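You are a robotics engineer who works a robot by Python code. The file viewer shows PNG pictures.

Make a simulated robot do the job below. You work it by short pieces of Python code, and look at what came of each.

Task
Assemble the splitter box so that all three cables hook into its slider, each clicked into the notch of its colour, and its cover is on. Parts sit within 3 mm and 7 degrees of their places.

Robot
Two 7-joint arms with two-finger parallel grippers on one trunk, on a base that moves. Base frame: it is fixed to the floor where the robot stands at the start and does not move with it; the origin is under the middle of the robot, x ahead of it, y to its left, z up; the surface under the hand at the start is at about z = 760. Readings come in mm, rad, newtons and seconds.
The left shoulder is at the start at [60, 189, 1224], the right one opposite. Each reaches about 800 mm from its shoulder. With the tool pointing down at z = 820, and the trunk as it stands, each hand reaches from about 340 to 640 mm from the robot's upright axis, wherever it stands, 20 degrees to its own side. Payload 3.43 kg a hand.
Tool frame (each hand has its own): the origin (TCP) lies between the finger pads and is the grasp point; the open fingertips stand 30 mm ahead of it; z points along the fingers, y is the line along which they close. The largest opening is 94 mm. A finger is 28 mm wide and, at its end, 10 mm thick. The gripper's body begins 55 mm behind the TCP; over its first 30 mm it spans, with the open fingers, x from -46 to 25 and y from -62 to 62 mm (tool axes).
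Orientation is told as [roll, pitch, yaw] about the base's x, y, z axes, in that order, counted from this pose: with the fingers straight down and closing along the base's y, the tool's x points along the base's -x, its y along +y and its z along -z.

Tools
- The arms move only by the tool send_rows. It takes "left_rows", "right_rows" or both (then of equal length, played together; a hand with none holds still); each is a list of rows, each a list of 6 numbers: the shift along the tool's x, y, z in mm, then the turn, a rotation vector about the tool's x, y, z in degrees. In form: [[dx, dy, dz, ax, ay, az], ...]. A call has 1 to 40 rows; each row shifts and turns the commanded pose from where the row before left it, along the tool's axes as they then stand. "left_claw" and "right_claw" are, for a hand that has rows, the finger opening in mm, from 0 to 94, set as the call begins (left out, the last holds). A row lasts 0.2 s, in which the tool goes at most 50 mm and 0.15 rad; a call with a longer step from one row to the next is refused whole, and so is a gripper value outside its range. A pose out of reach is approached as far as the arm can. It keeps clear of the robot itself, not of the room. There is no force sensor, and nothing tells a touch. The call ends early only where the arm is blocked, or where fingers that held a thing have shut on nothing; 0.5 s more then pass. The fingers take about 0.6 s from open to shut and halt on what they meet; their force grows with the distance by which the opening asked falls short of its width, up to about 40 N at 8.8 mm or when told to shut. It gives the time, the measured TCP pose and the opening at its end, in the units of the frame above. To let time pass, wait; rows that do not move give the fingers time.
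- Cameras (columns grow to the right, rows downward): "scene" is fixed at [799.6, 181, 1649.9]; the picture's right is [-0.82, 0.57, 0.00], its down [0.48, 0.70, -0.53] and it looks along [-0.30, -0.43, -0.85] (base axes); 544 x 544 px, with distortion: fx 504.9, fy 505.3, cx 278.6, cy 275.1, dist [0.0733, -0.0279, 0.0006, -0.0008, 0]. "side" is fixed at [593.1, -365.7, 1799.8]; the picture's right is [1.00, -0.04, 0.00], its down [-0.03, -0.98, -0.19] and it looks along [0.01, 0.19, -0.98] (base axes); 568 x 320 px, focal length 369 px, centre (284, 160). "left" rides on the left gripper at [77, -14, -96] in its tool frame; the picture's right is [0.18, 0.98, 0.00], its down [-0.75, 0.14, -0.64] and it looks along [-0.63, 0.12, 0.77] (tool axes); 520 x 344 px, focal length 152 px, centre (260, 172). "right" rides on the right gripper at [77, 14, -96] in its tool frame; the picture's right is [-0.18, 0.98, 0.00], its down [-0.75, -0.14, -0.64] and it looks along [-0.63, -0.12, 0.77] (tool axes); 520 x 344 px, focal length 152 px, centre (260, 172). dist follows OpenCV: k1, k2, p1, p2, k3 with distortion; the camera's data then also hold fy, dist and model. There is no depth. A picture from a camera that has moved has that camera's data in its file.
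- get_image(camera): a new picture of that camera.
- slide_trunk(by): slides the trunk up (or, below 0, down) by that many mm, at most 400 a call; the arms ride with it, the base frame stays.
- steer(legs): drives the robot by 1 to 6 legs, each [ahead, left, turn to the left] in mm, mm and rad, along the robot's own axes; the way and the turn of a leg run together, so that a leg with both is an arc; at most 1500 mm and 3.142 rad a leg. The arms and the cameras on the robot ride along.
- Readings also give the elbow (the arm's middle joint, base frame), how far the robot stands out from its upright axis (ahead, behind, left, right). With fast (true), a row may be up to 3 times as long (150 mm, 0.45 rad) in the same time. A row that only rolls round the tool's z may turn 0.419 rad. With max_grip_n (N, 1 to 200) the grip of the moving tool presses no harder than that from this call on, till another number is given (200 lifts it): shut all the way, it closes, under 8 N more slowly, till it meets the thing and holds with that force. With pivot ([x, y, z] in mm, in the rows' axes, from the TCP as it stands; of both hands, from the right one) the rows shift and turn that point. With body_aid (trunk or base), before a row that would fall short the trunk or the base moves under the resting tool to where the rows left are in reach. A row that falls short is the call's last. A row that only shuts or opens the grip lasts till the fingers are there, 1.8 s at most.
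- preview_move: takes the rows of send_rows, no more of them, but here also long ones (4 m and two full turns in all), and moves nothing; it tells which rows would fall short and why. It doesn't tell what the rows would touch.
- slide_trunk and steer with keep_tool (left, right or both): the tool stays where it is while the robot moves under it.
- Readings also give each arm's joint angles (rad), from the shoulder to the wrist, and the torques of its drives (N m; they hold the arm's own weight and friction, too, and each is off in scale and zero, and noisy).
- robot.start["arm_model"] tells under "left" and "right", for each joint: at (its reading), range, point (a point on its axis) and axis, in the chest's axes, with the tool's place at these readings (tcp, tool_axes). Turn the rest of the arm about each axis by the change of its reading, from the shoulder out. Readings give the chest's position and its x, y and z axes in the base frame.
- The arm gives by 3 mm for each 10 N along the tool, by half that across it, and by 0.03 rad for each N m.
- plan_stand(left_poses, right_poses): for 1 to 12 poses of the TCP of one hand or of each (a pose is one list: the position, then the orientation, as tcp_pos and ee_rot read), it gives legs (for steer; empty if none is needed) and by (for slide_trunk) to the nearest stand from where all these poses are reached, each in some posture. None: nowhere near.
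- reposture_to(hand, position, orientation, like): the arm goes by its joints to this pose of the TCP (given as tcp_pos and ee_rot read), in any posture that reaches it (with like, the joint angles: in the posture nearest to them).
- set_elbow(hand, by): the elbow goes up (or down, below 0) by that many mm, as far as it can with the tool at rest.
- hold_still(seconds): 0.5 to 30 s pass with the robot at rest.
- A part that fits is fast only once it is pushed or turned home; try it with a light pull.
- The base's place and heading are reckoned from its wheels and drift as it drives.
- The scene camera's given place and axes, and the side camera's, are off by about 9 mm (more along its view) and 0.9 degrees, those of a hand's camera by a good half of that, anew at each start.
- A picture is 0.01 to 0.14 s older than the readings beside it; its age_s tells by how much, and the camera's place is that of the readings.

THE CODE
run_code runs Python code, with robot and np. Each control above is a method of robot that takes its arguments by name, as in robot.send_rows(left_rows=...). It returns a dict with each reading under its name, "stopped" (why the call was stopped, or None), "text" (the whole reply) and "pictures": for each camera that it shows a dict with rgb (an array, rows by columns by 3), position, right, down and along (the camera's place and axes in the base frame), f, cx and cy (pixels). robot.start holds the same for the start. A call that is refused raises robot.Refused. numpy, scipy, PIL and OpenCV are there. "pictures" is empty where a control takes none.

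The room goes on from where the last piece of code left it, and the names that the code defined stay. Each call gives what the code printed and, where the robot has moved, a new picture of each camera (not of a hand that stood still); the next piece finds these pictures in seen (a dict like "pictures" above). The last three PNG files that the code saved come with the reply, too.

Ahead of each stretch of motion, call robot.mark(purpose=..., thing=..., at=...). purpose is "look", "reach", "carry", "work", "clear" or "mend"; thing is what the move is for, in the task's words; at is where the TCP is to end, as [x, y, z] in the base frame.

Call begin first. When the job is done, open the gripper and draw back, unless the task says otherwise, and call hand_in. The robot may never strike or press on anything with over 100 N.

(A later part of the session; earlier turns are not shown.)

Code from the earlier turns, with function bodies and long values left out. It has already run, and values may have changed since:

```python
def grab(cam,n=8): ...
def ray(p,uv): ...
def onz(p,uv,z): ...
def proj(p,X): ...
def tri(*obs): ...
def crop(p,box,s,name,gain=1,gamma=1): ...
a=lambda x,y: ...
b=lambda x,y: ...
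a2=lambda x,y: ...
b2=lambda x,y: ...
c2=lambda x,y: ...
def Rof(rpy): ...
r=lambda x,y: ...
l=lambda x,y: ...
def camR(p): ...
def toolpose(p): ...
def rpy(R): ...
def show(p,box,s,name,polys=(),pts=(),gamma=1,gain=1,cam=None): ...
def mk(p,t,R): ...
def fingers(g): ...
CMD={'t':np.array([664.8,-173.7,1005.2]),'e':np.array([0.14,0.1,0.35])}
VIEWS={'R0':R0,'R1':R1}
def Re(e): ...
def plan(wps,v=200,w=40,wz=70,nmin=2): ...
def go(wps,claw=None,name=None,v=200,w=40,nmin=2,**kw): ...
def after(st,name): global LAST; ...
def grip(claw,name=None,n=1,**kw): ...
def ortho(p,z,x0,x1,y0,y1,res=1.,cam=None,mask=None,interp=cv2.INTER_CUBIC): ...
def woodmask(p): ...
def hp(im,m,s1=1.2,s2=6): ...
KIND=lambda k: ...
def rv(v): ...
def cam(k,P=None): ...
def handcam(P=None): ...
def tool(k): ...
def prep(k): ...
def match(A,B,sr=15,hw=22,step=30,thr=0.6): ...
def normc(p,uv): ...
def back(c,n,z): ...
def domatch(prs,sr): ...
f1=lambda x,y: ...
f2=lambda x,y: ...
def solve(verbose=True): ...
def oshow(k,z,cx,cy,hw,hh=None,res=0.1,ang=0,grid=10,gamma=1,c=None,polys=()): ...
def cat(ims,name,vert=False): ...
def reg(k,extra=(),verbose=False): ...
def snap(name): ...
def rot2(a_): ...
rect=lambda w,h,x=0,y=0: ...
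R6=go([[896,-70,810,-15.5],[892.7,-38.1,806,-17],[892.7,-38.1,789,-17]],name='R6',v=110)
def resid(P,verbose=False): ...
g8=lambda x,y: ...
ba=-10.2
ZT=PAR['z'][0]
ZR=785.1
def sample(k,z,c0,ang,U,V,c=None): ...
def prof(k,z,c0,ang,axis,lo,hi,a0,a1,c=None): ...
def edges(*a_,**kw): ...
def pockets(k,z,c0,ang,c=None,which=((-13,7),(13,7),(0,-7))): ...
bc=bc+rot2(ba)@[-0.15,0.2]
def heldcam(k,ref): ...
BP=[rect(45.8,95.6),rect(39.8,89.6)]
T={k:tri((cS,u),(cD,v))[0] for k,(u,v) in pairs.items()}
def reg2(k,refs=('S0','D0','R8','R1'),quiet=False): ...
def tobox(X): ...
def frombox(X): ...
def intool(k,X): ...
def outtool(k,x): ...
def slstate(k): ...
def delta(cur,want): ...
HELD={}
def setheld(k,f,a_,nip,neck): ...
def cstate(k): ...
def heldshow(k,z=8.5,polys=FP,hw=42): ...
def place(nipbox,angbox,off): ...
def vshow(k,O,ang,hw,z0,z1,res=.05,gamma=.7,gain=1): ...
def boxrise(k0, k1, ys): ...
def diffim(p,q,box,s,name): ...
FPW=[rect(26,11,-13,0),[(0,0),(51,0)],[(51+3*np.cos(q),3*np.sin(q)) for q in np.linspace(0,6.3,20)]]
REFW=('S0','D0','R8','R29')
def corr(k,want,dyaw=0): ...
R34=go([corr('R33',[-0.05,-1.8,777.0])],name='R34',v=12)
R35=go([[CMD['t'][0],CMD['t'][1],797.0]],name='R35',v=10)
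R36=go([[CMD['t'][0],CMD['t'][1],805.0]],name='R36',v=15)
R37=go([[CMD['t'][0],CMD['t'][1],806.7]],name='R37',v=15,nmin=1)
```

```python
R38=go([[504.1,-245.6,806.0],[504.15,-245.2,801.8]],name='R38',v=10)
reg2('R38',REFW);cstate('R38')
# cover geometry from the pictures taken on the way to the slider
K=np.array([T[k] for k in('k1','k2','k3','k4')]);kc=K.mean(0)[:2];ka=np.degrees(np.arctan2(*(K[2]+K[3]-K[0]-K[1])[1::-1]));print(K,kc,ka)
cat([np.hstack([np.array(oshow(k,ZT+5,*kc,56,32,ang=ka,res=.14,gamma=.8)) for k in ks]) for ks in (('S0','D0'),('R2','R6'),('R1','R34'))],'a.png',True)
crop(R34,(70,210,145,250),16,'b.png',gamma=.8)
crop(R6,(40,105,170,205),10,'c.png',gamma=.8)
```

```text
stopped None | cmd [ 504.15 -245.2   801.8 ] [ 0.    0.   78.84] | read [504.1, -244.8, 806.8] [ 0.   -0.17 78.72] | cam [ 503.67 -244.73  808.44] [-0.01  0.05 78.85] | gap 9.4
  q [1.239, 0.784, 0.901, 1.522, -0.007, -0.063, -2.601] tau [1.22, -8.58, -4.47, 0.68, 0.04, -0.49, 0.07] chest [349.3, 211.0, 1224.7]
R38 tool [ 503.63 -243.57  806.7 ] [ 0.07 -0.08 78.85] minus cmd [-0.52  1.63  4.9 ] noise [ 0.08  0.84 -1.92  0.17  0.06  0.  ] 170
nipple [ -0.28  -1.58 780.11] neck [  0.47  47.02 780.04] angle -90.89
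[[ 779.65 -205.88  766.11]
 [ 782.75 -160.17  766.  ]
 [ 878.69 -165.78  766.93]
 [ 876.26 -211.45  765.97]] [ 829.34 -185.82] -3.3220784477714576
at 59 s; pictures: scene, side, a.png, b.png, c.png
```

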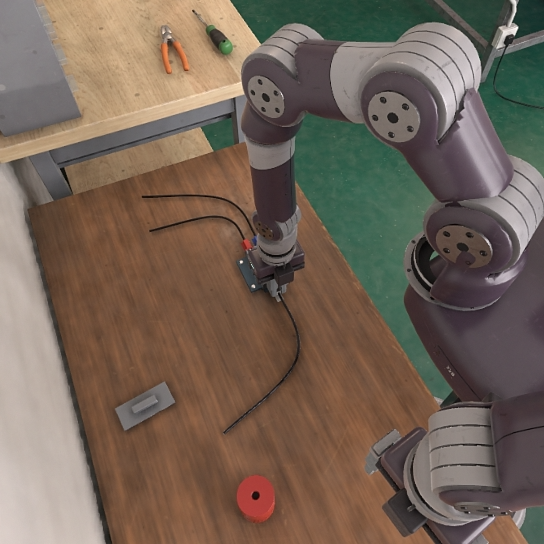

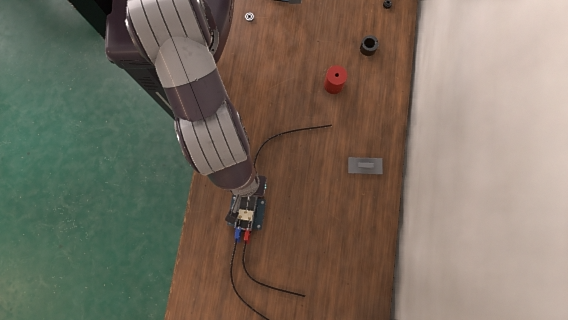

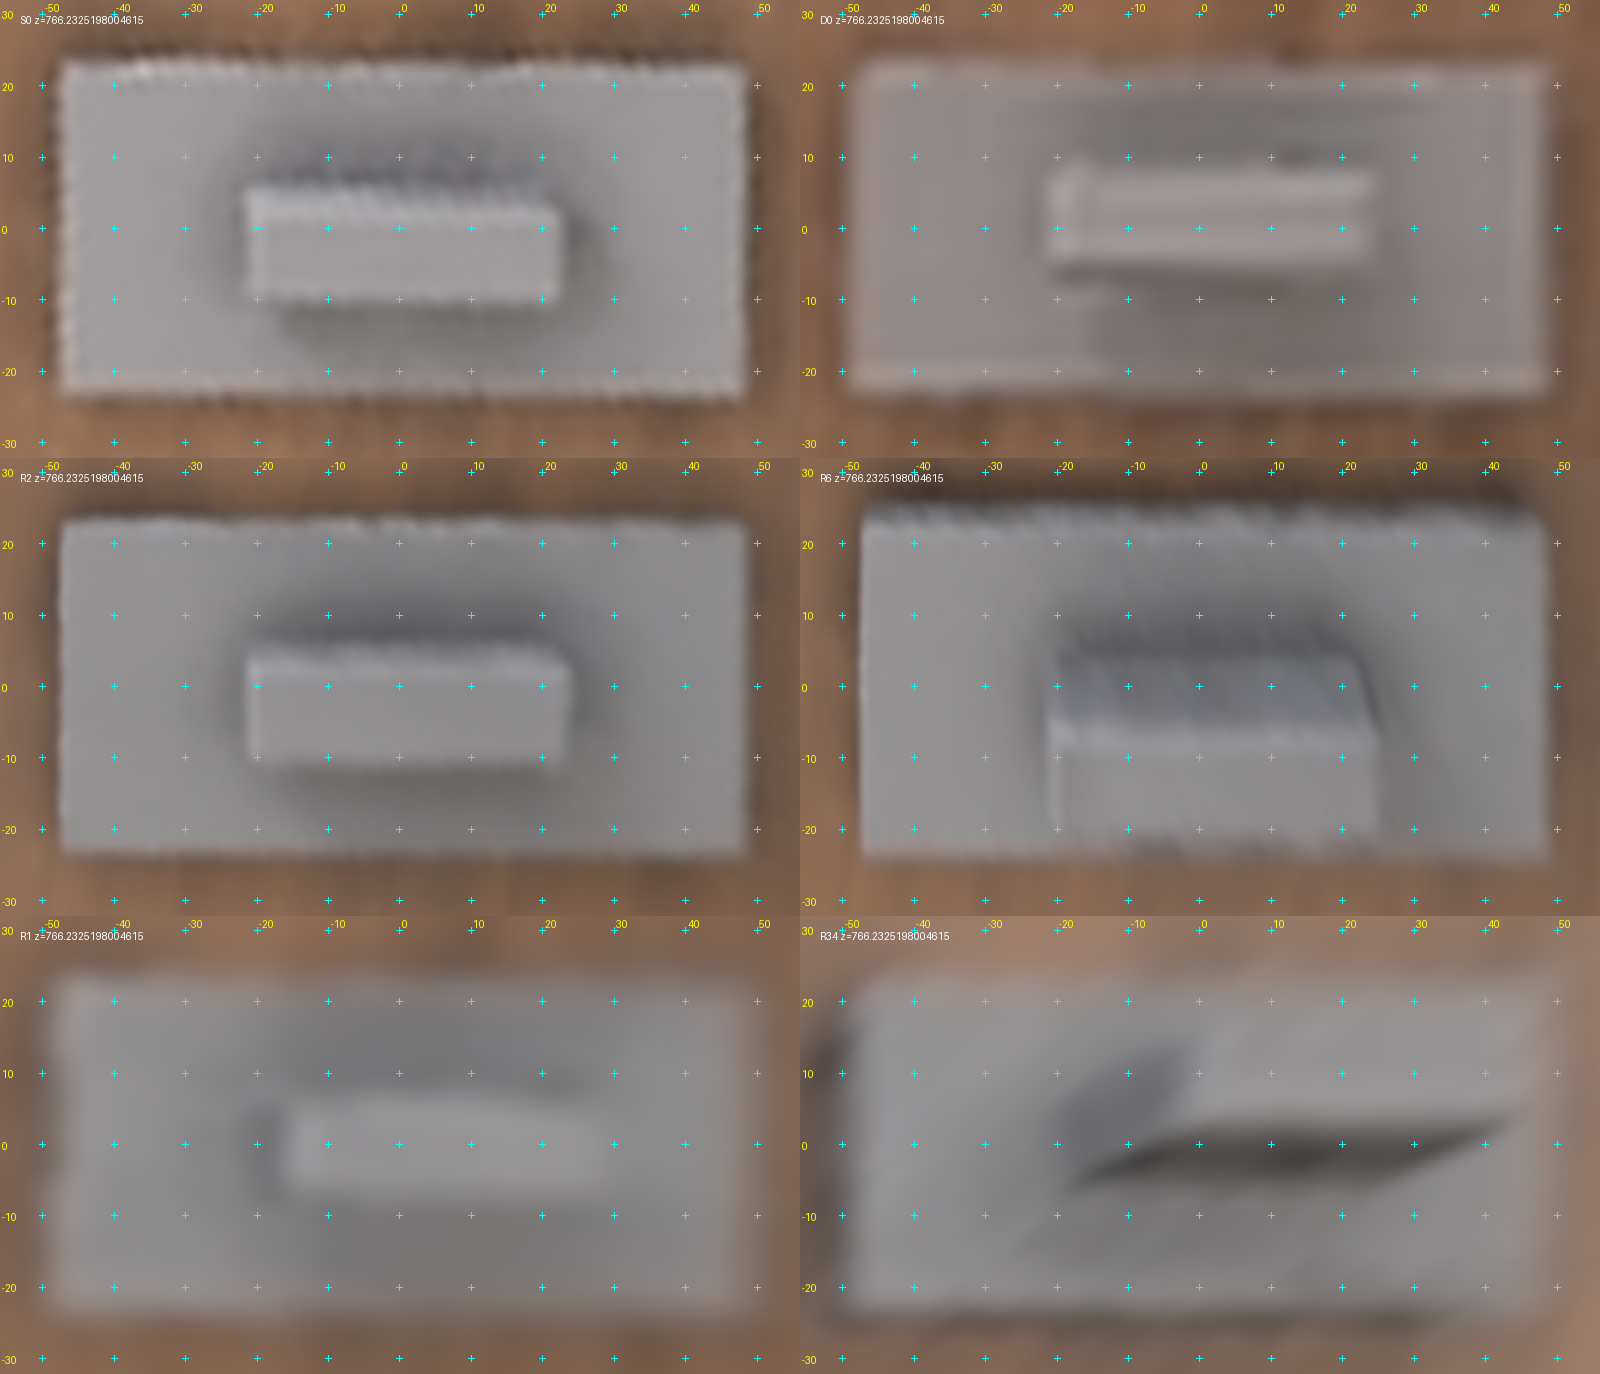

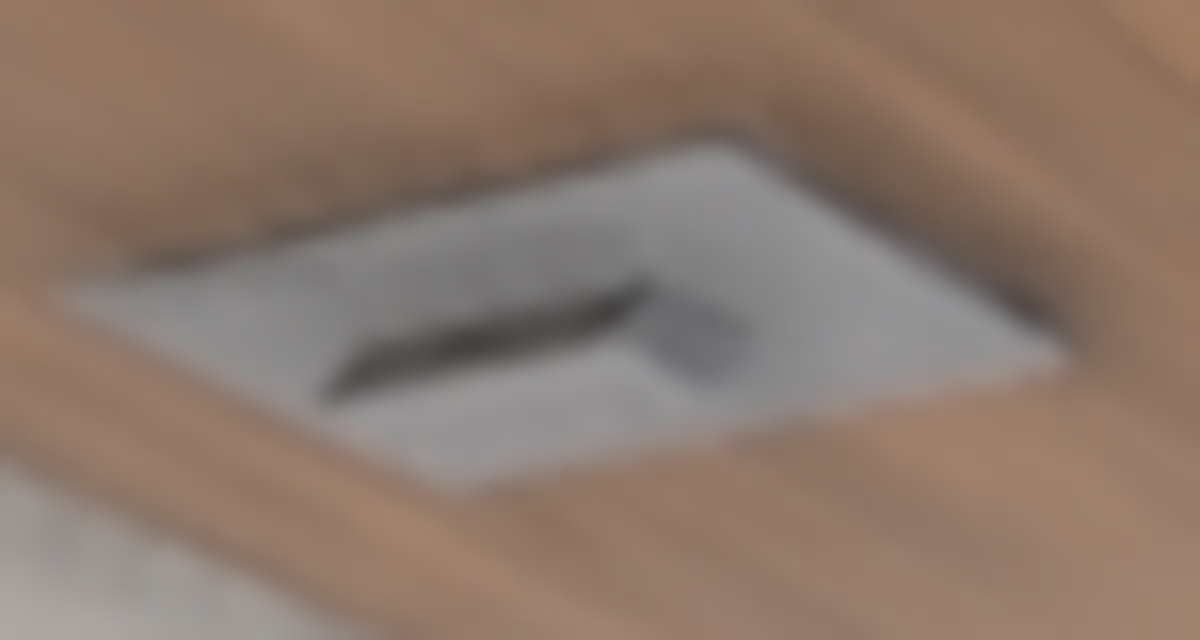

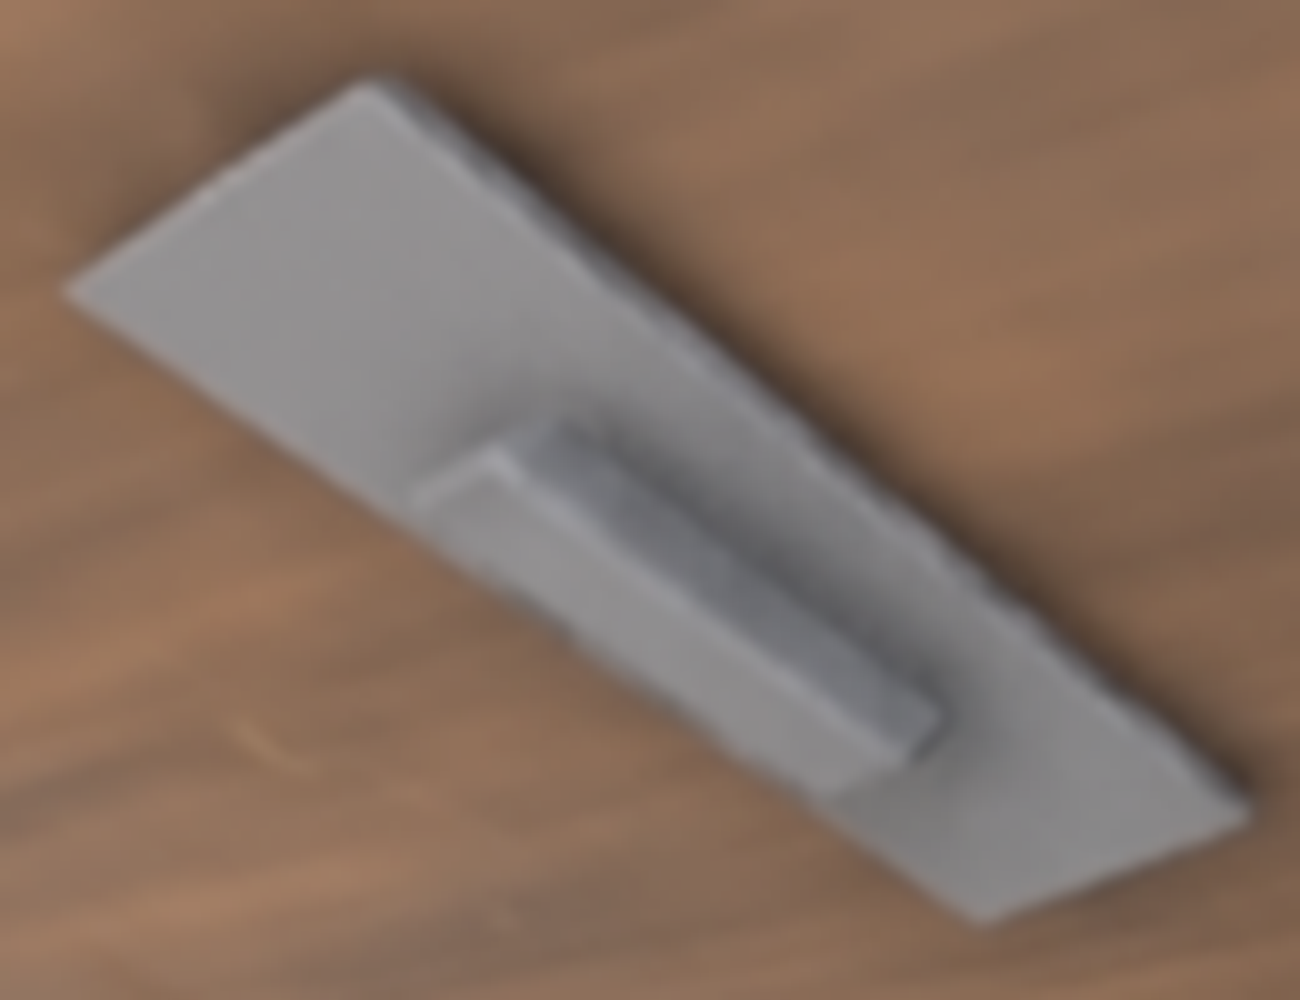

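```python
robot.mark(purpose='mend',thing='splitter box',at=[503.5,-244.5,803.8])
R39=go([[504.1,-245.4,805.2],[504.0,-246.0,805.6]],name='R39',v=10)
reg2('R39',REFW);cstate('R39')
```

```text
stopped None | cmd [ 504.  -246.   805.6] [ 0.    0.   78.84] | read [503.8, -245.2, 806.9] [ 0.11 -0.34 78.9 ] | cam [ 503.24 -244.88  807.69] [ 0.13 -0.24 78.93] | gap 9.4
  q [1.241, 0.778, 0.901, 1.527, -0.019, -0.061, -2.592] tau [0.81, -11.6, -6.2, 1.53, -0.17, -0.06, 0.27] chest [348.4, 209.4, 1223.3]
R39 tool [ 503.49 -243.89  806.77] [ 0.08 -0.25 78.92] minus cmd [-0.51  2.11  1.17] noise [ 0.18  0.94 -0.95  0.03 -0.04 -0.  ] 171
nipple [ -0.29  -1.84 779.99] neck [  0.4   46.76 780.06] angle -90.82
at 60 s; pictures: scene, side
```

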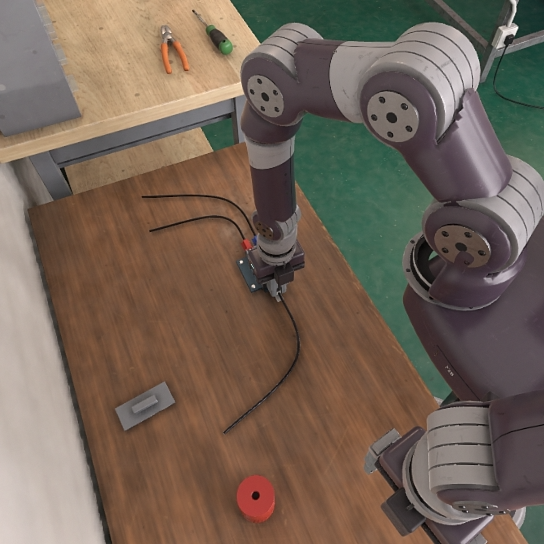

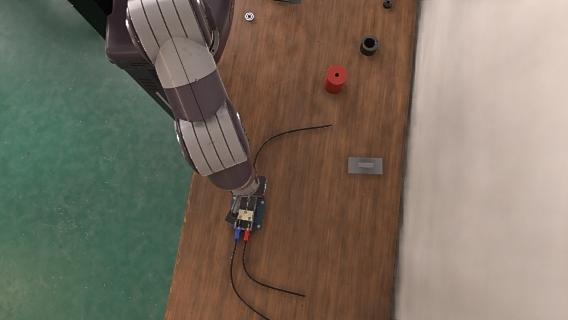

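```python
R40=go([[503.95,-246.4,805.4],[503.95,-246.3,804.2],[504.05,-245.7,802.0]],name='R40',v=5)
reg2('R40',REFW);cstate('R40')
diffim(R34,R40,(150,0,340,170),5,'a.png')
```

```text
stopped None | cmd [ 504.05 -245.7   802.  ] [ 0.    0.   78.84] | read [503.3, -244.6, 805.9] [ 0.06 -0.11 78.84] | cam [ 504.07 -243.74  807.48] [-0.01 -0.06 78.88] | gap 9.4
  q [1.241, 0.782, 0.901, 1.522, 0.007, -0.063, -2.616] tau [0.29, -9.43, -4.71, 0.72, -0.21, -0.37, 0.21] chest [349.7, 210.3, 1223.1]
R40 tool [ 503.37 -244.07  806.65] [ 0.07 -0.08 78.92] minus cmd [-0.68  1.63  4.65] noise [-0.5  -0.46 -0.86  0.06  0.08  0.04] 169
nipple [ -0.37  -2.11 780.07] neck [  0.32  46.48 779.99] angle -90.82
at 61 s; pictures: scene, side, a.png
```

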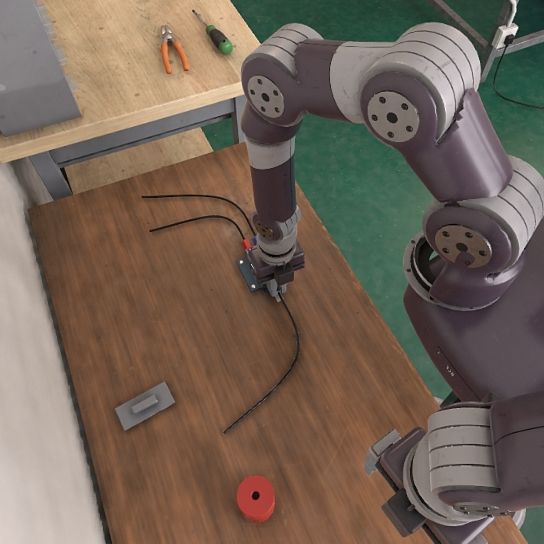

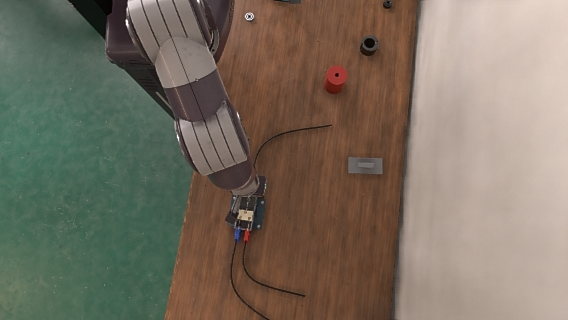

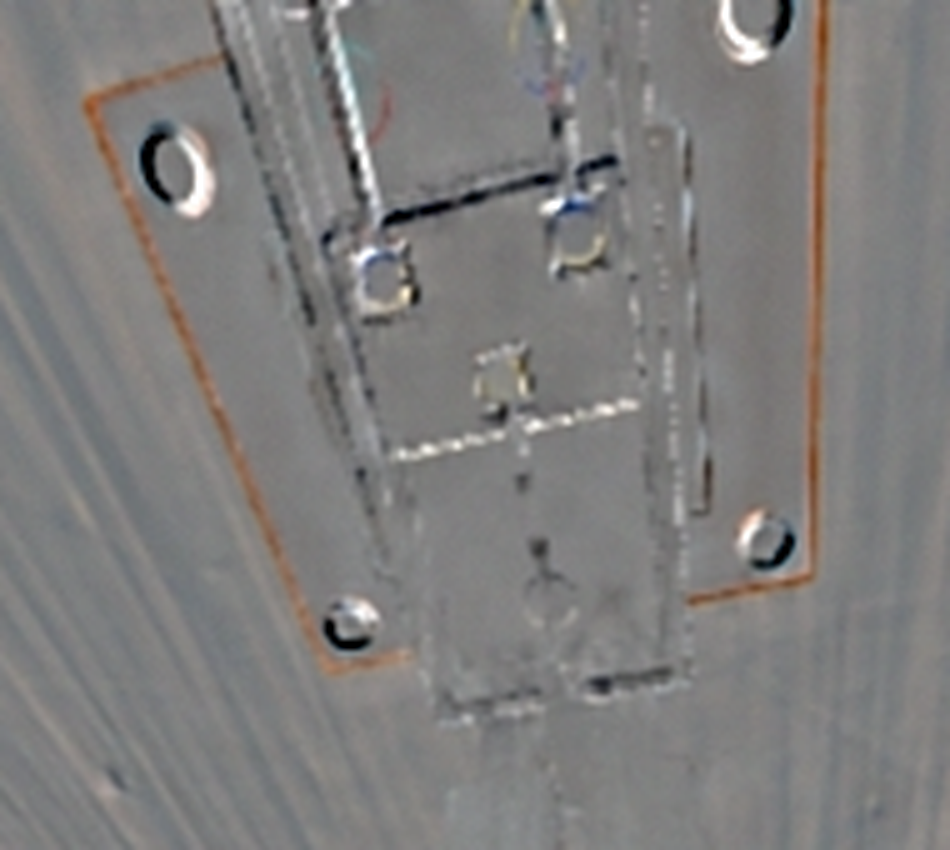

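```python
R41=go([[504.0,-246.1,805.0],[503.9,-246.8,805.2],[503.9,-246.8,804.6]],name='R41',v=7)
reg2('R41',REFW);cstate('R41')
```

```text
stopped None | cmd [ 503.9 -246.8  804.6] [ 0.    0.   78.84] | read [503.2, -245.4, 806.2] [-0.06 -0.11 78.84] | cam [ 502.85 -245.39  805.49] [ 0.05 -0.08 78.89] | gap 9.4
  q [1.241, 0.782, 0.902, 1.52, -0.007, -0.065, -2.604] tau [0.5, -12.3, -7.42, -0.15, -0.07, -0.77, 0.14] chest [348.4, 210.1, 1224.5]
R41 tool [ 503.39 -244.67  805.79] [ 0.05 -0.15 78.91] minus cmd [-0.51  2.13  1.19] noise [ 0.55  0.52  0.18  0.1  -0.01  0.02] 171
nipple [ -0.25  -2.67 779.12] neck [  0.45  45.93 779.11] angle -90.83
at 62 s; pictures: scene, side
```

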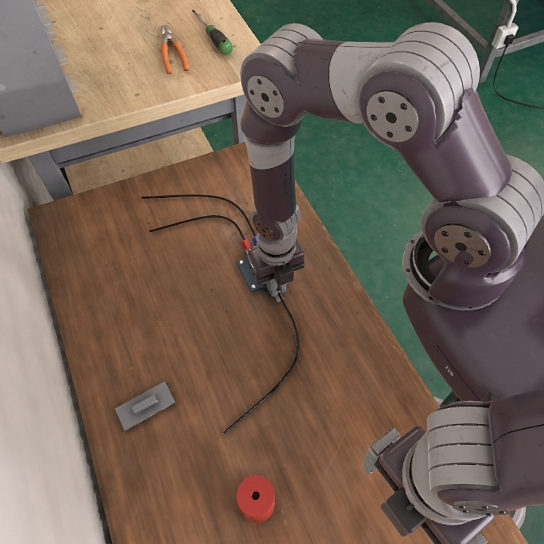

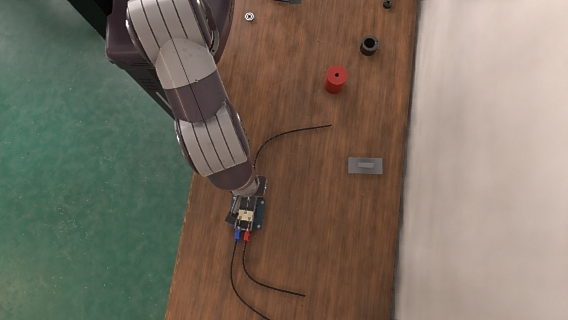

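```python
R42=go([[504.05,-245.8,803.6],[504.05,-245.6,801.6]],name='R42',v=8)
reg2('R42',REFW);n,e,an=cstate('R42')
for k in ('R2','S0','R5','R6'):
  for h in (5,):
    print(k,h,'ends',edges(k,ZT+h,kc,ka,0,-52,-44,-15,15)[0],edges(k,ZT+h,kc,ka,0,44,52,-15,15)[1],'sides',[(edges(k,ZT+h,kc,ka,1,-27,-19,x,x+18)[0],edges(k,ZT+h,kc,ka,1,19,27,x,x+18)[1]) for x in(-45,27)])
cat([np.hstack([np.array(oshow(k,ZT+h,*kc,30,14,ang=ka,res=.1,gamma=.8,grid=5)) for k in ('S0','R2','R6')]) for h in (14,15,16)],'a.png',True)
```

```text
stopped None | cmd [ 504.05 -245.6   801.6 ] [ 0.    0.   78.84] | read [504.8, -245.5, 803.6] [ 0.    0.29 78.78] | cam [ 502.69 -244.12  805.04] [-0.01  0.34 78.83] | gap 9.4
  q [1.237, 0.789, 0.906, 1.52, 0.035, -0.079, -2.642] tau [0.52, -10.91, -6.48, 0.4, -0.2, -0.33, 0.19] chest [348.3, 210.1, 1224.7]
R42 tool [ 503.56 -244.27  804.02] [-0.03  0.26 78.79] minus cmd [-0.49  1.33  2.42] noise [ 0.74 -0.32 -1.15  0.1  -0.04 -0.04] 170
nipple [ -0.26  -2.43 777.83] neck [  0.55  46.16 777.47] angle -90.95
R2 5 ends -47.6 48.4 sides [(np.float64(-23.3), np.float64(23.4)), (np.float64(-23.7), np.float64(23.0))]
S0 5 ends -47.6 48.2 sides [(np.float64(-23.1), np.float64(23.4)), (np.float64(-23.4), np.float64(22.8))]
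R5 5 ends -47.5 48.4 sides [(np.float64(-23.2), np.float64(23.6)), (np.float64(-23.6), np.float64(23.3))]
R6 5 ends -47.6 48.5 sides [(np.float64(-23.7), np.float64(22.8)), (np.float64(-24.1), np.float64(24.2))]
at 63 s; pictures: scene, side, a.png
```

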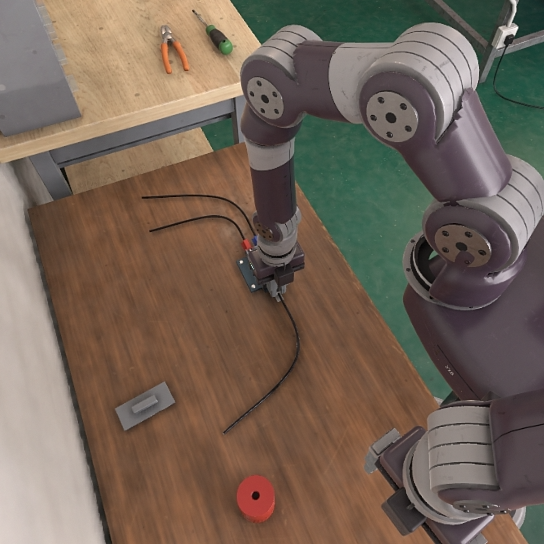

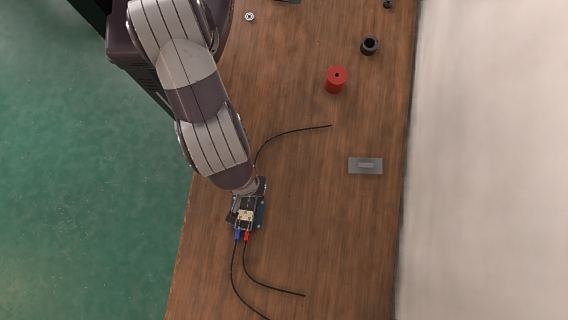

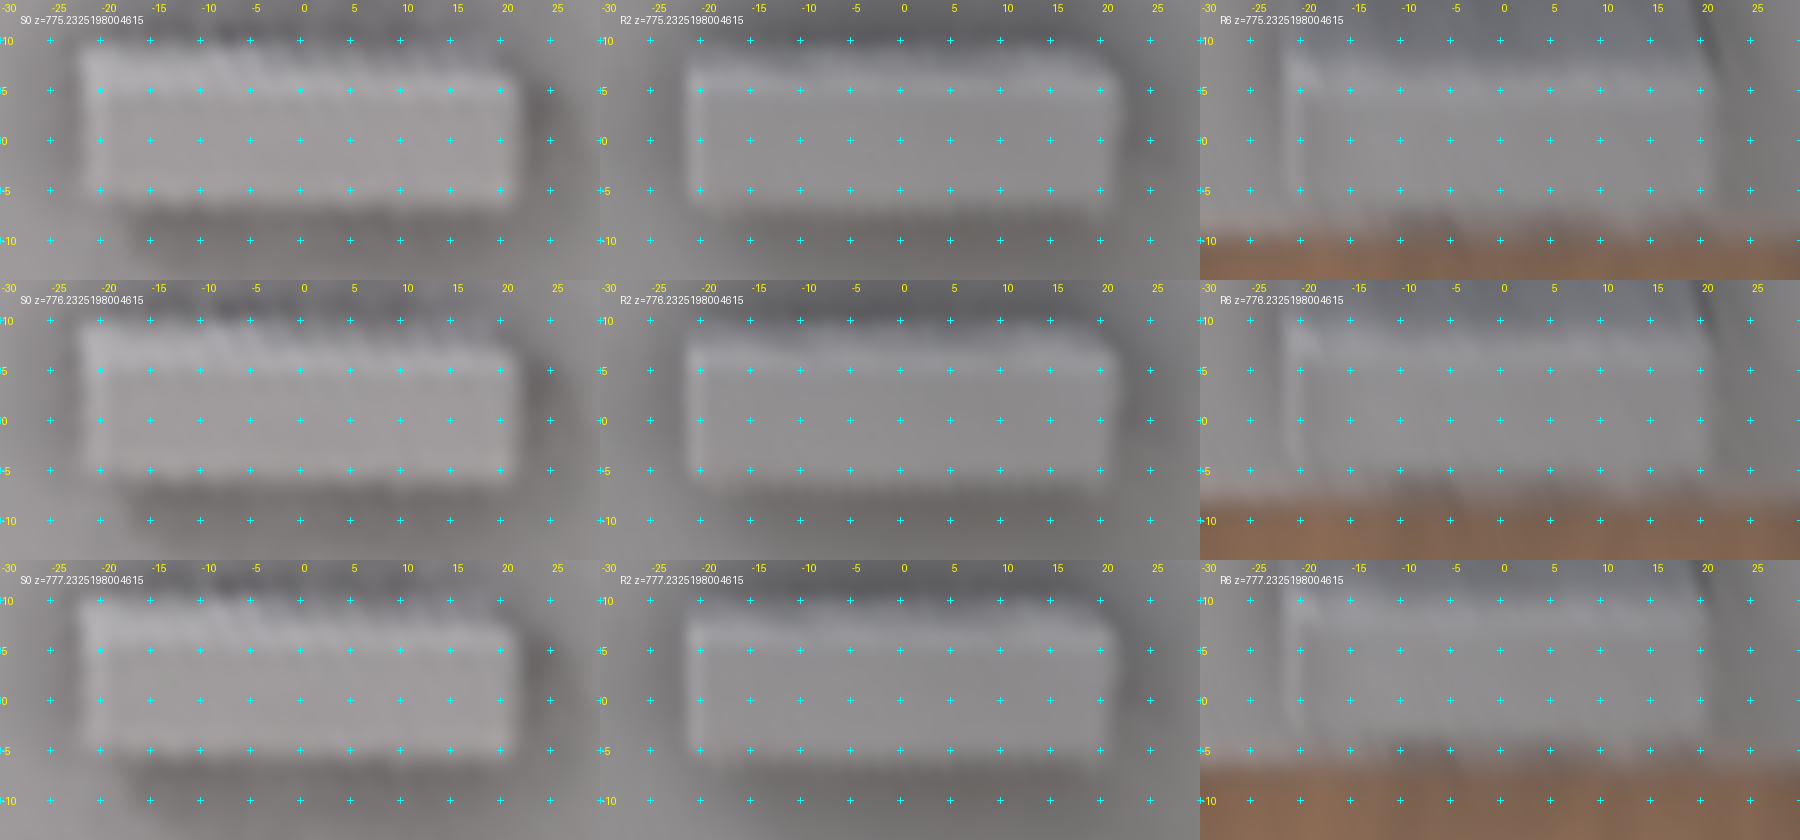

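```python
robot.mark(purpose='clear',thing='white cable',at=[504,-243,825])
grip(28)
kc=kc+rot2(ka)@[0.4,-0.15];ka=ka-0.35
robot.mark(purpose='reach',thing='cover',at=[kc[0],kc[1],797])
R43=go([[505,-243.5,822,78.8],[550,-235,845,68],[kc[0]-12,kc[1]-3,836,ka+2],[kc[0]+1.8,kc[1]-0.7,809,ka]],name='R43',v=170)
REFK=('S0','D0','R2','R1')
reg2('R43',REFK)
VIEWS['S43']=grab('scene');VIEWS['D43']=grab('side')
KP=[rect(96,46.3),rect(43,13)]
cat([oshow('R43',ZT+5,*kc,56,30,ang=ka,res=.1,gamma=.8,polys=KP)],'a.png')
cat([oshow(k,z,*bc,30,80,res=.14,ang=ba,gamma=.7,polys=BP) for k,z in(('D0',ZR),('D43',ZR),('S43',ZR))],'c.png')
```

```text
stopped None | cmd [ 504.05 -245.6   801.6 ] [ 0.    0.   78.84] | read [503.9, -247.0, 802.9] [-0.17 -0.06 78.84] | cam [ 504.38 -245.7   803.74] [-0.23 -0.13 78.85] | gap 27.8
  q [1.243, 0.794, 0.899, 1.517, -0.051, -0.07, -2.562] tau [0.33, -10.43, -5.95, 1.46, -0.19, -0.05, 0.14] chest [348.4, 210.0, 1224.6]
stopped None | cmd [ 831.53 -186.7   809.  ] [ 0.    0.   -3.67] | read [830.8, -187.6, 811.7] [-0.17 -0.11 -3.55] | cam [ 830.22 -186.87  811.27] [-0.1  -0.03 -3.48] | gap 27.8
  q [0.466, 1.468, -0.143, 1.375, -0.003, 0.435, -0.398] tau [0.05, -15.2, -8.9, -1.56, -0.13, -0.01, 0.18] chest [351.0, 209.4, 1224.7]
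R43 tool [ 830.18 -185.8   811.45] [-0.13 -0.11 -3.43] minus cmd [-1.34  0.9   2.45] noise [-0.19  1.    0.1  -0.01 -0.08  0.05] 342
at 68 s; pictures: scene, right, side, a.png, c.png
```

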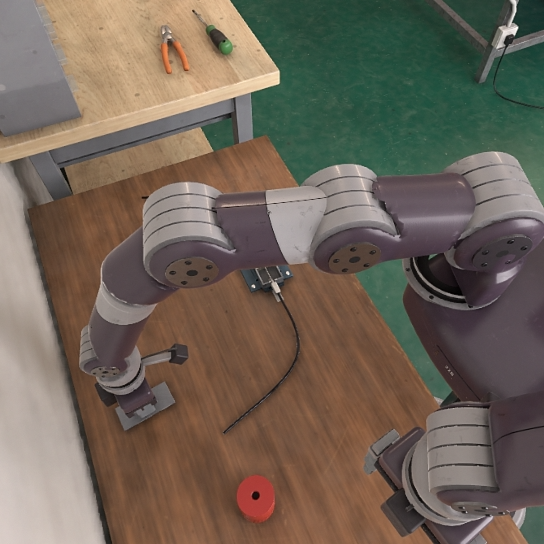

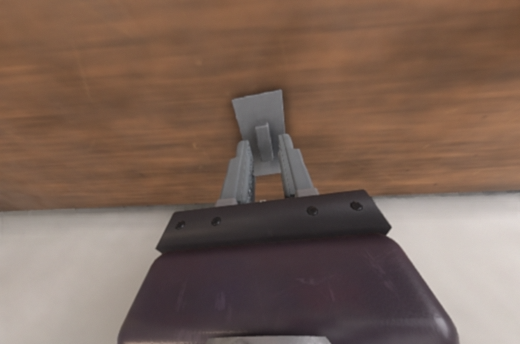

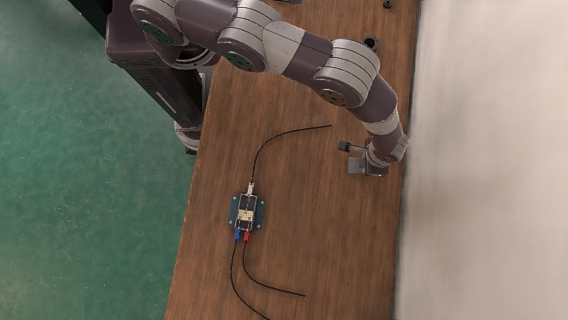

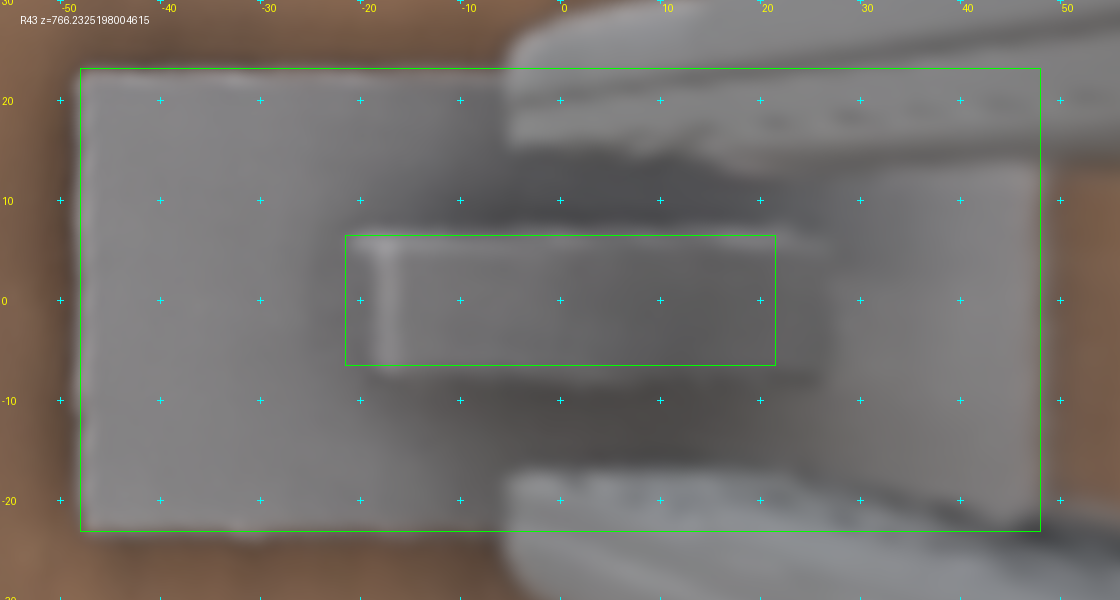

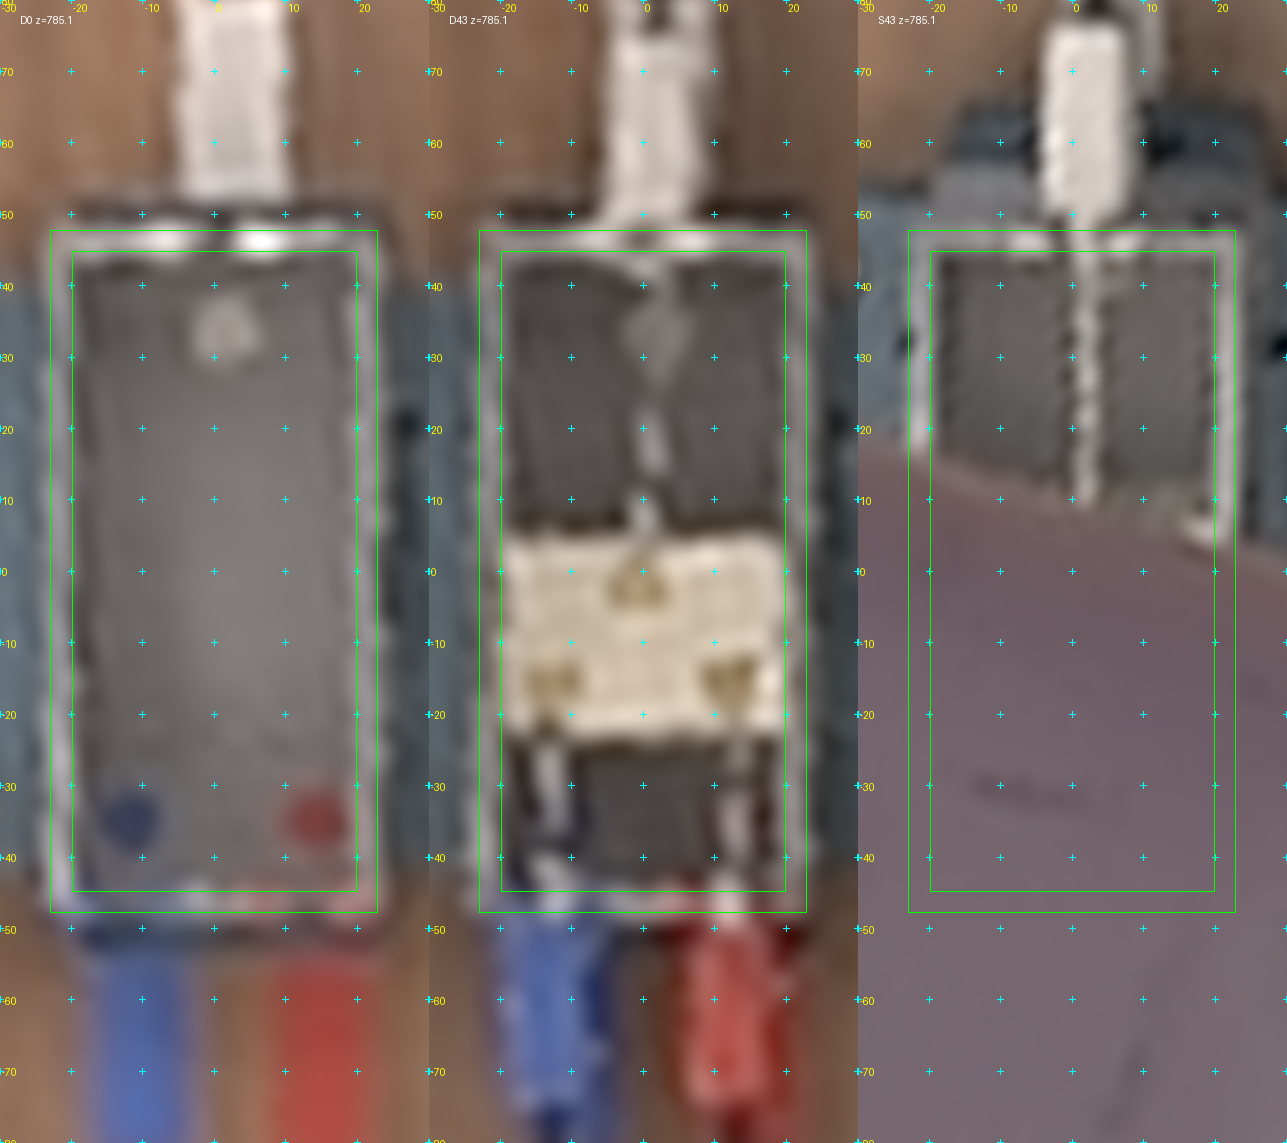

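```python
t,R=tool('R43');tgt=CMD['t']+np.r_[kc,796.6]-t
go([list(tgt)+[ka-0.2]],v=35)
R44=grip(0,'R44')
reg2('R44',REFK)
def kedges(k,c=None):
    z=ZT+5
    e=[edges(k,z,kc,ka,0,-52,-44,y,y+14,c=c)[0] for y in(-20,6)];f=edges(k,z,kc,ka,0,44,52,-3,3,c=c)[1]
    s=[(edges(k,z,kc,ka,1,-27,-19,x,x+12,c=c)[0],edges(k,z,kc,ka,1,19,27,x,x+12,c=c)[1]) for x in(-45,-30)]
    print(k,'near',np.array(e),'far',f,'sides',np.array(s).ravel())
kedges('R43');kedges('R44')
cat([oshow('R44',ZT+5,*kc,56,30,ang=ka,res=.1,gamma=.8,polys=KP)],'a.png')
```

```text
stopped None | cmd [ 831.07 -186.89  794.15] [ 0.    0.   -3.87] | read [831.2, -187.0, 797.1] [ 0.06  0.   -4.01] | cam [ 830.43 -187.75  796.08] [-0.14  0.04 -3.96] | gap 27.8
  q [0.468, 1.515, -0.141, 1.326, -0.002, 0.44, -0.391] tau [0.12, -16.43, -8.36, -0.83, -0.16, -0.12, 0.12] chest [351.1, 209.3, 1224.7]
stopped None | cmd [ 831.07 -186.89  794.15] [ 0.    0.   -3.87] | read [831.3, -187.4, 796.9] [ 0.   0.  -3.9] | cam [ 830.45 -188.07  795.9 ] [-0.1   0.1  -3.95] | gap 13.0
  q [0.468, 1.517, -0.141, 1.323, -0.002, 0.443, -0.393] tau [0.16, -15.89, -8.38, -1.53, -0.29, 0.05, 0.18] chest [351.1, 209.4, 1224.7]
R44 tool [ 830.3  -186.63  796.18] [-0.01  0.05 -3.9 ] minus cmd [-0.77  0.27  2.03] noise [-0.24  1.18  0.27  0.11 -0.05  0.04] 282
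R43 near [-48.2 -48.2] far 48.2 sides [-23.2  22.9 -23.1  23. ]
R44 near [-48.1 -48.2] far 48.0 sides [-23.5  22.6 -23.6  22.6]
at 69 s; pictures: scene, right, side, a.png
```

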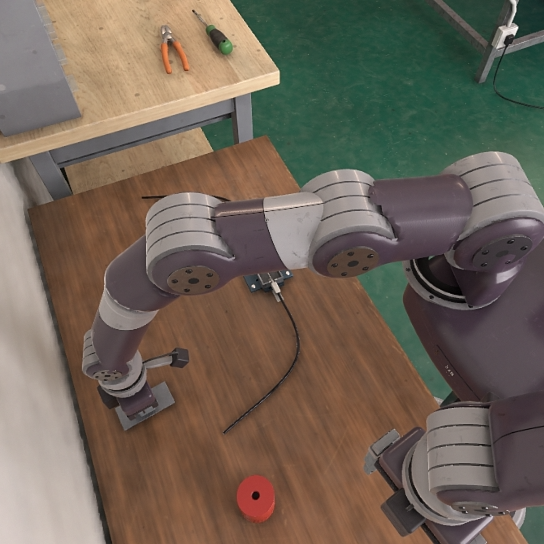

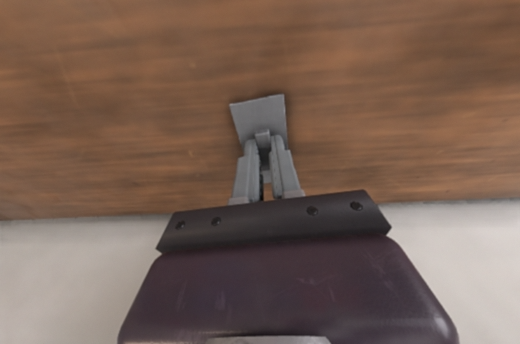

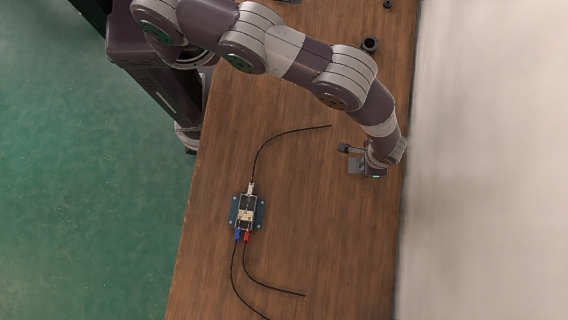

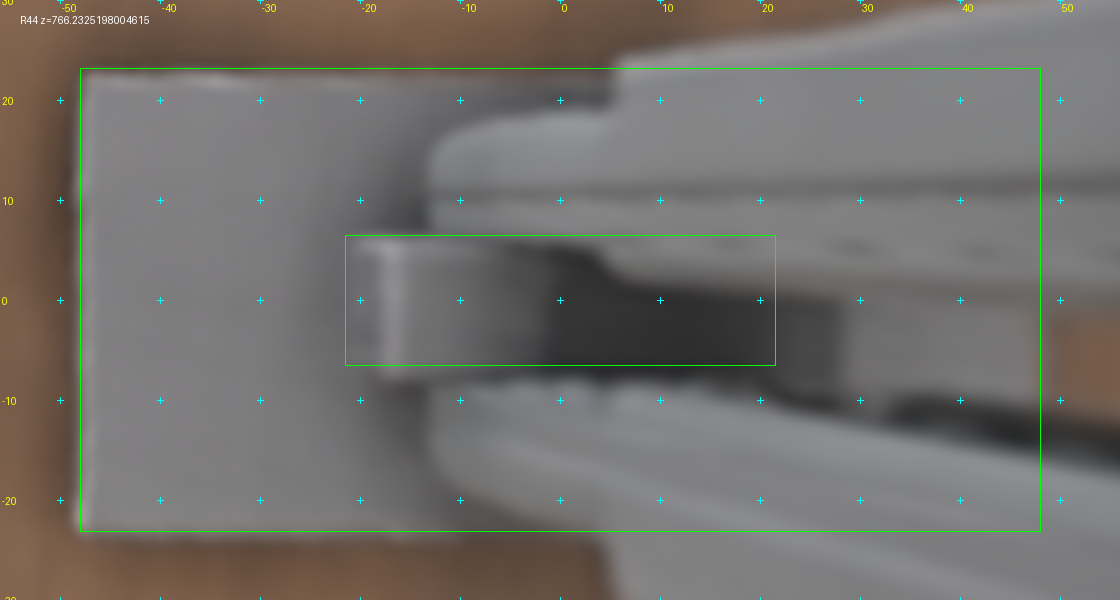

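```python
HELD.update(k='R44',f=kc,a=ka,neck=intool('R44',np.r_[kc+rot2(ka)@[48,-0.75],ZT]),nip=intool('R44',np.r_[kc+rot2(ka)@[-0.05,-0.6],ZT]))
tg=place([42,-8,ZR+22],89.5,np.array([-1.7,0.9,2.0]));print(tg,HELD)
robot.mark(purpose='carry',thing='cover',at=[bc[0],bc[1],818])
R45=go([[826,-188,820,-5],[760,-215,852,-25],[580,-305,852,-92],tg],name='R45',v=170)
REFC=('S0','D0','R8','R29')
reg2('R45',REFC);cstate('R45');kedges('R45',heldcam('R45','R44'))
VIEWS['S45']=grab('scene');Lk=grab('left')
for k in('R45','S45'):
    print(k,'-x',np.array([edges(k,ZR,bc,ba,0,-25.5,-18,y,y+12) for y in(-42,8,30)]).ravel(),'+x',np.array([edges(k,ZR,bc,ba,0,18,25,y,y+8) for y in(-40,10,36)]).ravel(),'+y',np.array([edges(k,ZR,bc,ba,1,43,50,x,x+7) for x in(-18,11)]).ravel())
cat([oshow(k,ZR,*bc,30,55,res=.11,ang=ba,gamma=.7,polys=BP) for k in('R45','S45')],'c.png')
print(proj(Lk,tool('R45')[0]))
```

```text
[np.float64(532.820709643006), np.float64(-323.678618293957), np.float64(840.0443897533631), np.float64(-100.75362045992807)] {'k': 'R44', 'f': array([ 829.73, -186.  ]), 'a': np.float64(-3.6720784477714576), 'nip': array([ 0.64, -0.  , 34.94]), 'neck': array([-47.41,   0.04,  34.9 ])}
stopped None | cmd [ 532.82 -323.68  840.04] [   0.      0.   -100.75] | read [532.4, -323.2, 842.3] [  -0.11   -0.11 -100.78] | cam [ 531.71 -324.65  843.83] [  -0.04    0.06 -100.73] | gap 13.0
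  q [1.237, 1.145, 0.068, 1.834, 0.002, 0.091, 0.527] tau [-0.35, -14.11, -6.87, 0.54, -0.06, -0.14, 0.09] chest [349.5, 208.9, 1226.4]
R45 tool [ 531.78 -324.13  842.81] [   0.1     0.05 -100.77] minus cmd [-1.04 -0.45  2.76] noise [-0.12  0.49 -0.99 -0.01 -0.13 -0.03] 260
nipple [ 42.95  -9.18 807.86] neck [ 42.52 -57.23 807.86] angle 89.49
R45 near [-48.5 -48.5] far 48.1 sides [-23.7  22.4 -25.   22.6]
R45 -x [-23.9 -20.2 -22.8 -19.7 -22.7 -19.3] +x [20.7 24.1 18.3 20.1 20.3 23.3] +y [44.7 47.9 44.3 47.5]
S45 -x [-23.8 -20.5 -23.  -19.9 -22.5 -19.4] +x [24.3 18.  24.9 21.5 20.3 23.5] +y [44.9 48.3 44.3 47.6]
[[-164.66  -92.89]]
at 73 s; pictures: scene, right, side, c.png
```

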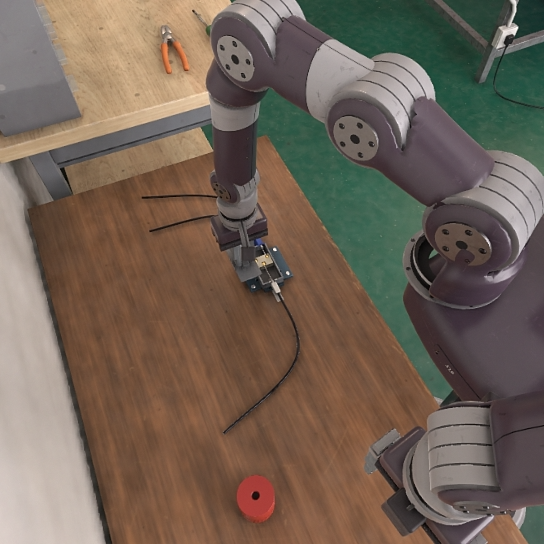

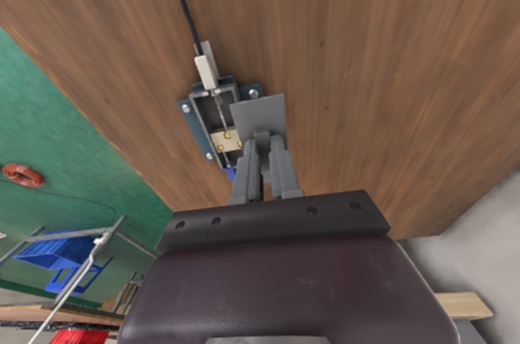

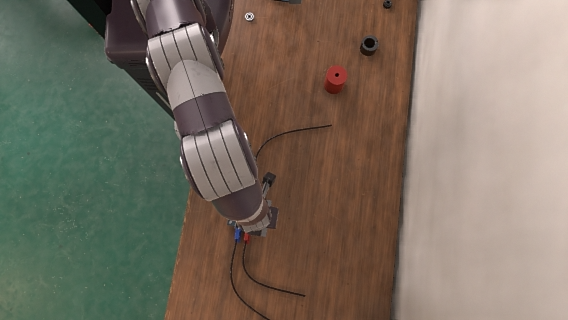

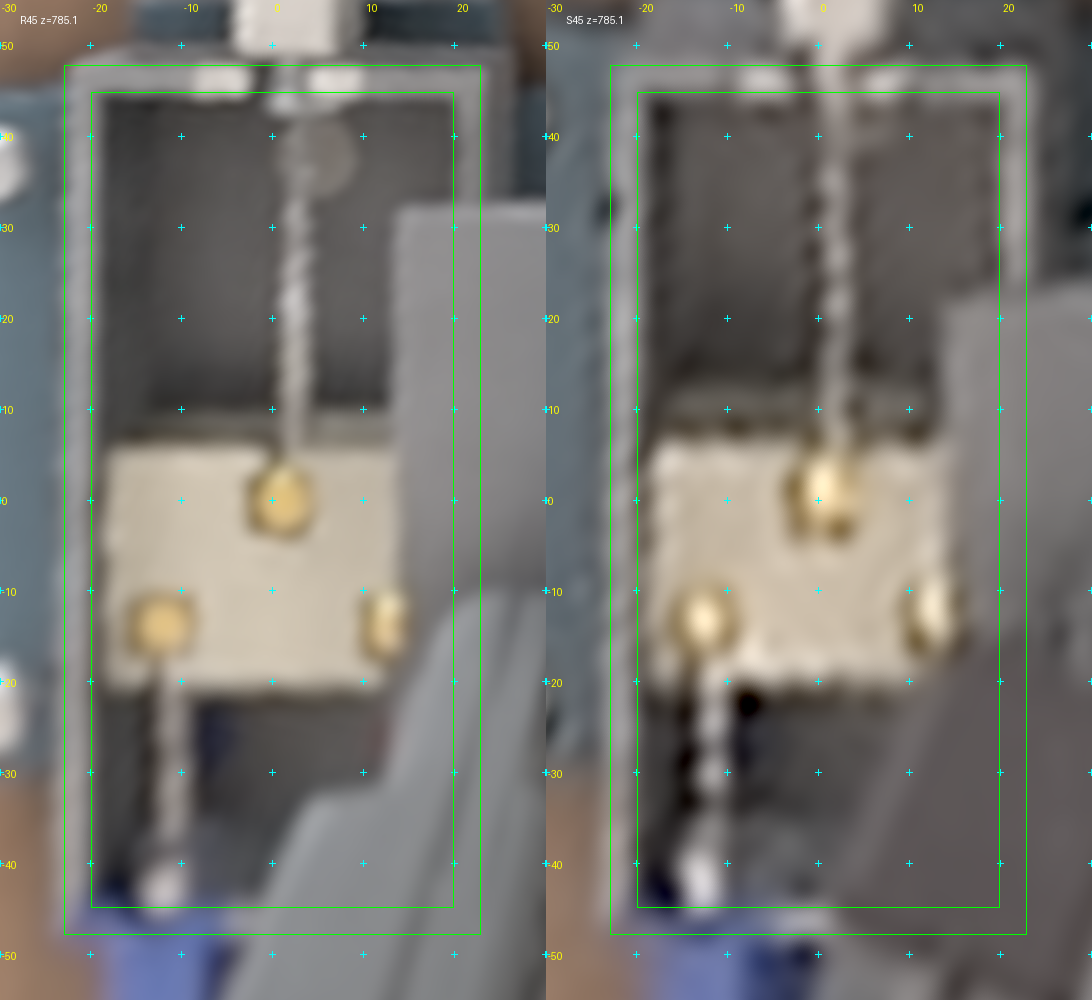

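```python
wa=corr('R45',[1,-0.4,ZR+12],-0.4);wb=corr('R45',[0.1,-0.7,ZR+2.5],-0.4)
R46=go([wa,wb],name='R46',v=45)
reg2('R46',REFC);cstate('R46');kedges('R46',heldcam('R46','R44'))
crop(R46,(200,60,320,150),10,'a.png',gamma=.8)
```

```text
nipple [ 42.95  -9.18 807.86] neck [ 42.52 -57.23 807.86] angle 89.49
nipple [ 42.95  -9.18 807.86] neck [ 42.52 -57.23 807.86] angle 89.49
stopped None | cmd [ 492.14 -307.74  819.78] [   0.      0.   -101.15] | read [492.3, -308.0, 821.9] [  -0.06    0.   -101.41] | cam [ 492.89 -308.69  822.11] [   0.14   -0.04 -101.27] | gap 13.0
  q [1.333, 1.169, 0.124, 1.866, -0.016, -0.021, 0.456] tau [0.17, -13.74, -6.13, 1.11, -0.12, -0.1, 0.09] chest [349.4, 208.7, 1226.4]
R46 tool [ 491.46 -307.54  821.19] [   0.02    0.01 -101.3 ] minus cmd [-0.69  0.2   1.41] noise [-1.2   0.96 -0.84  0.09  0.11 -0.02] 182
nipple [  0.28  -0.02 786.25] neck [ -0.59 -48.06 786.28] angle 88.96
R46 near [-48. -48.] far 48.1 sides [-23.7  22.5 -23.8  22.6]
at 75 s; pictures: scene, right, side, a.png
```

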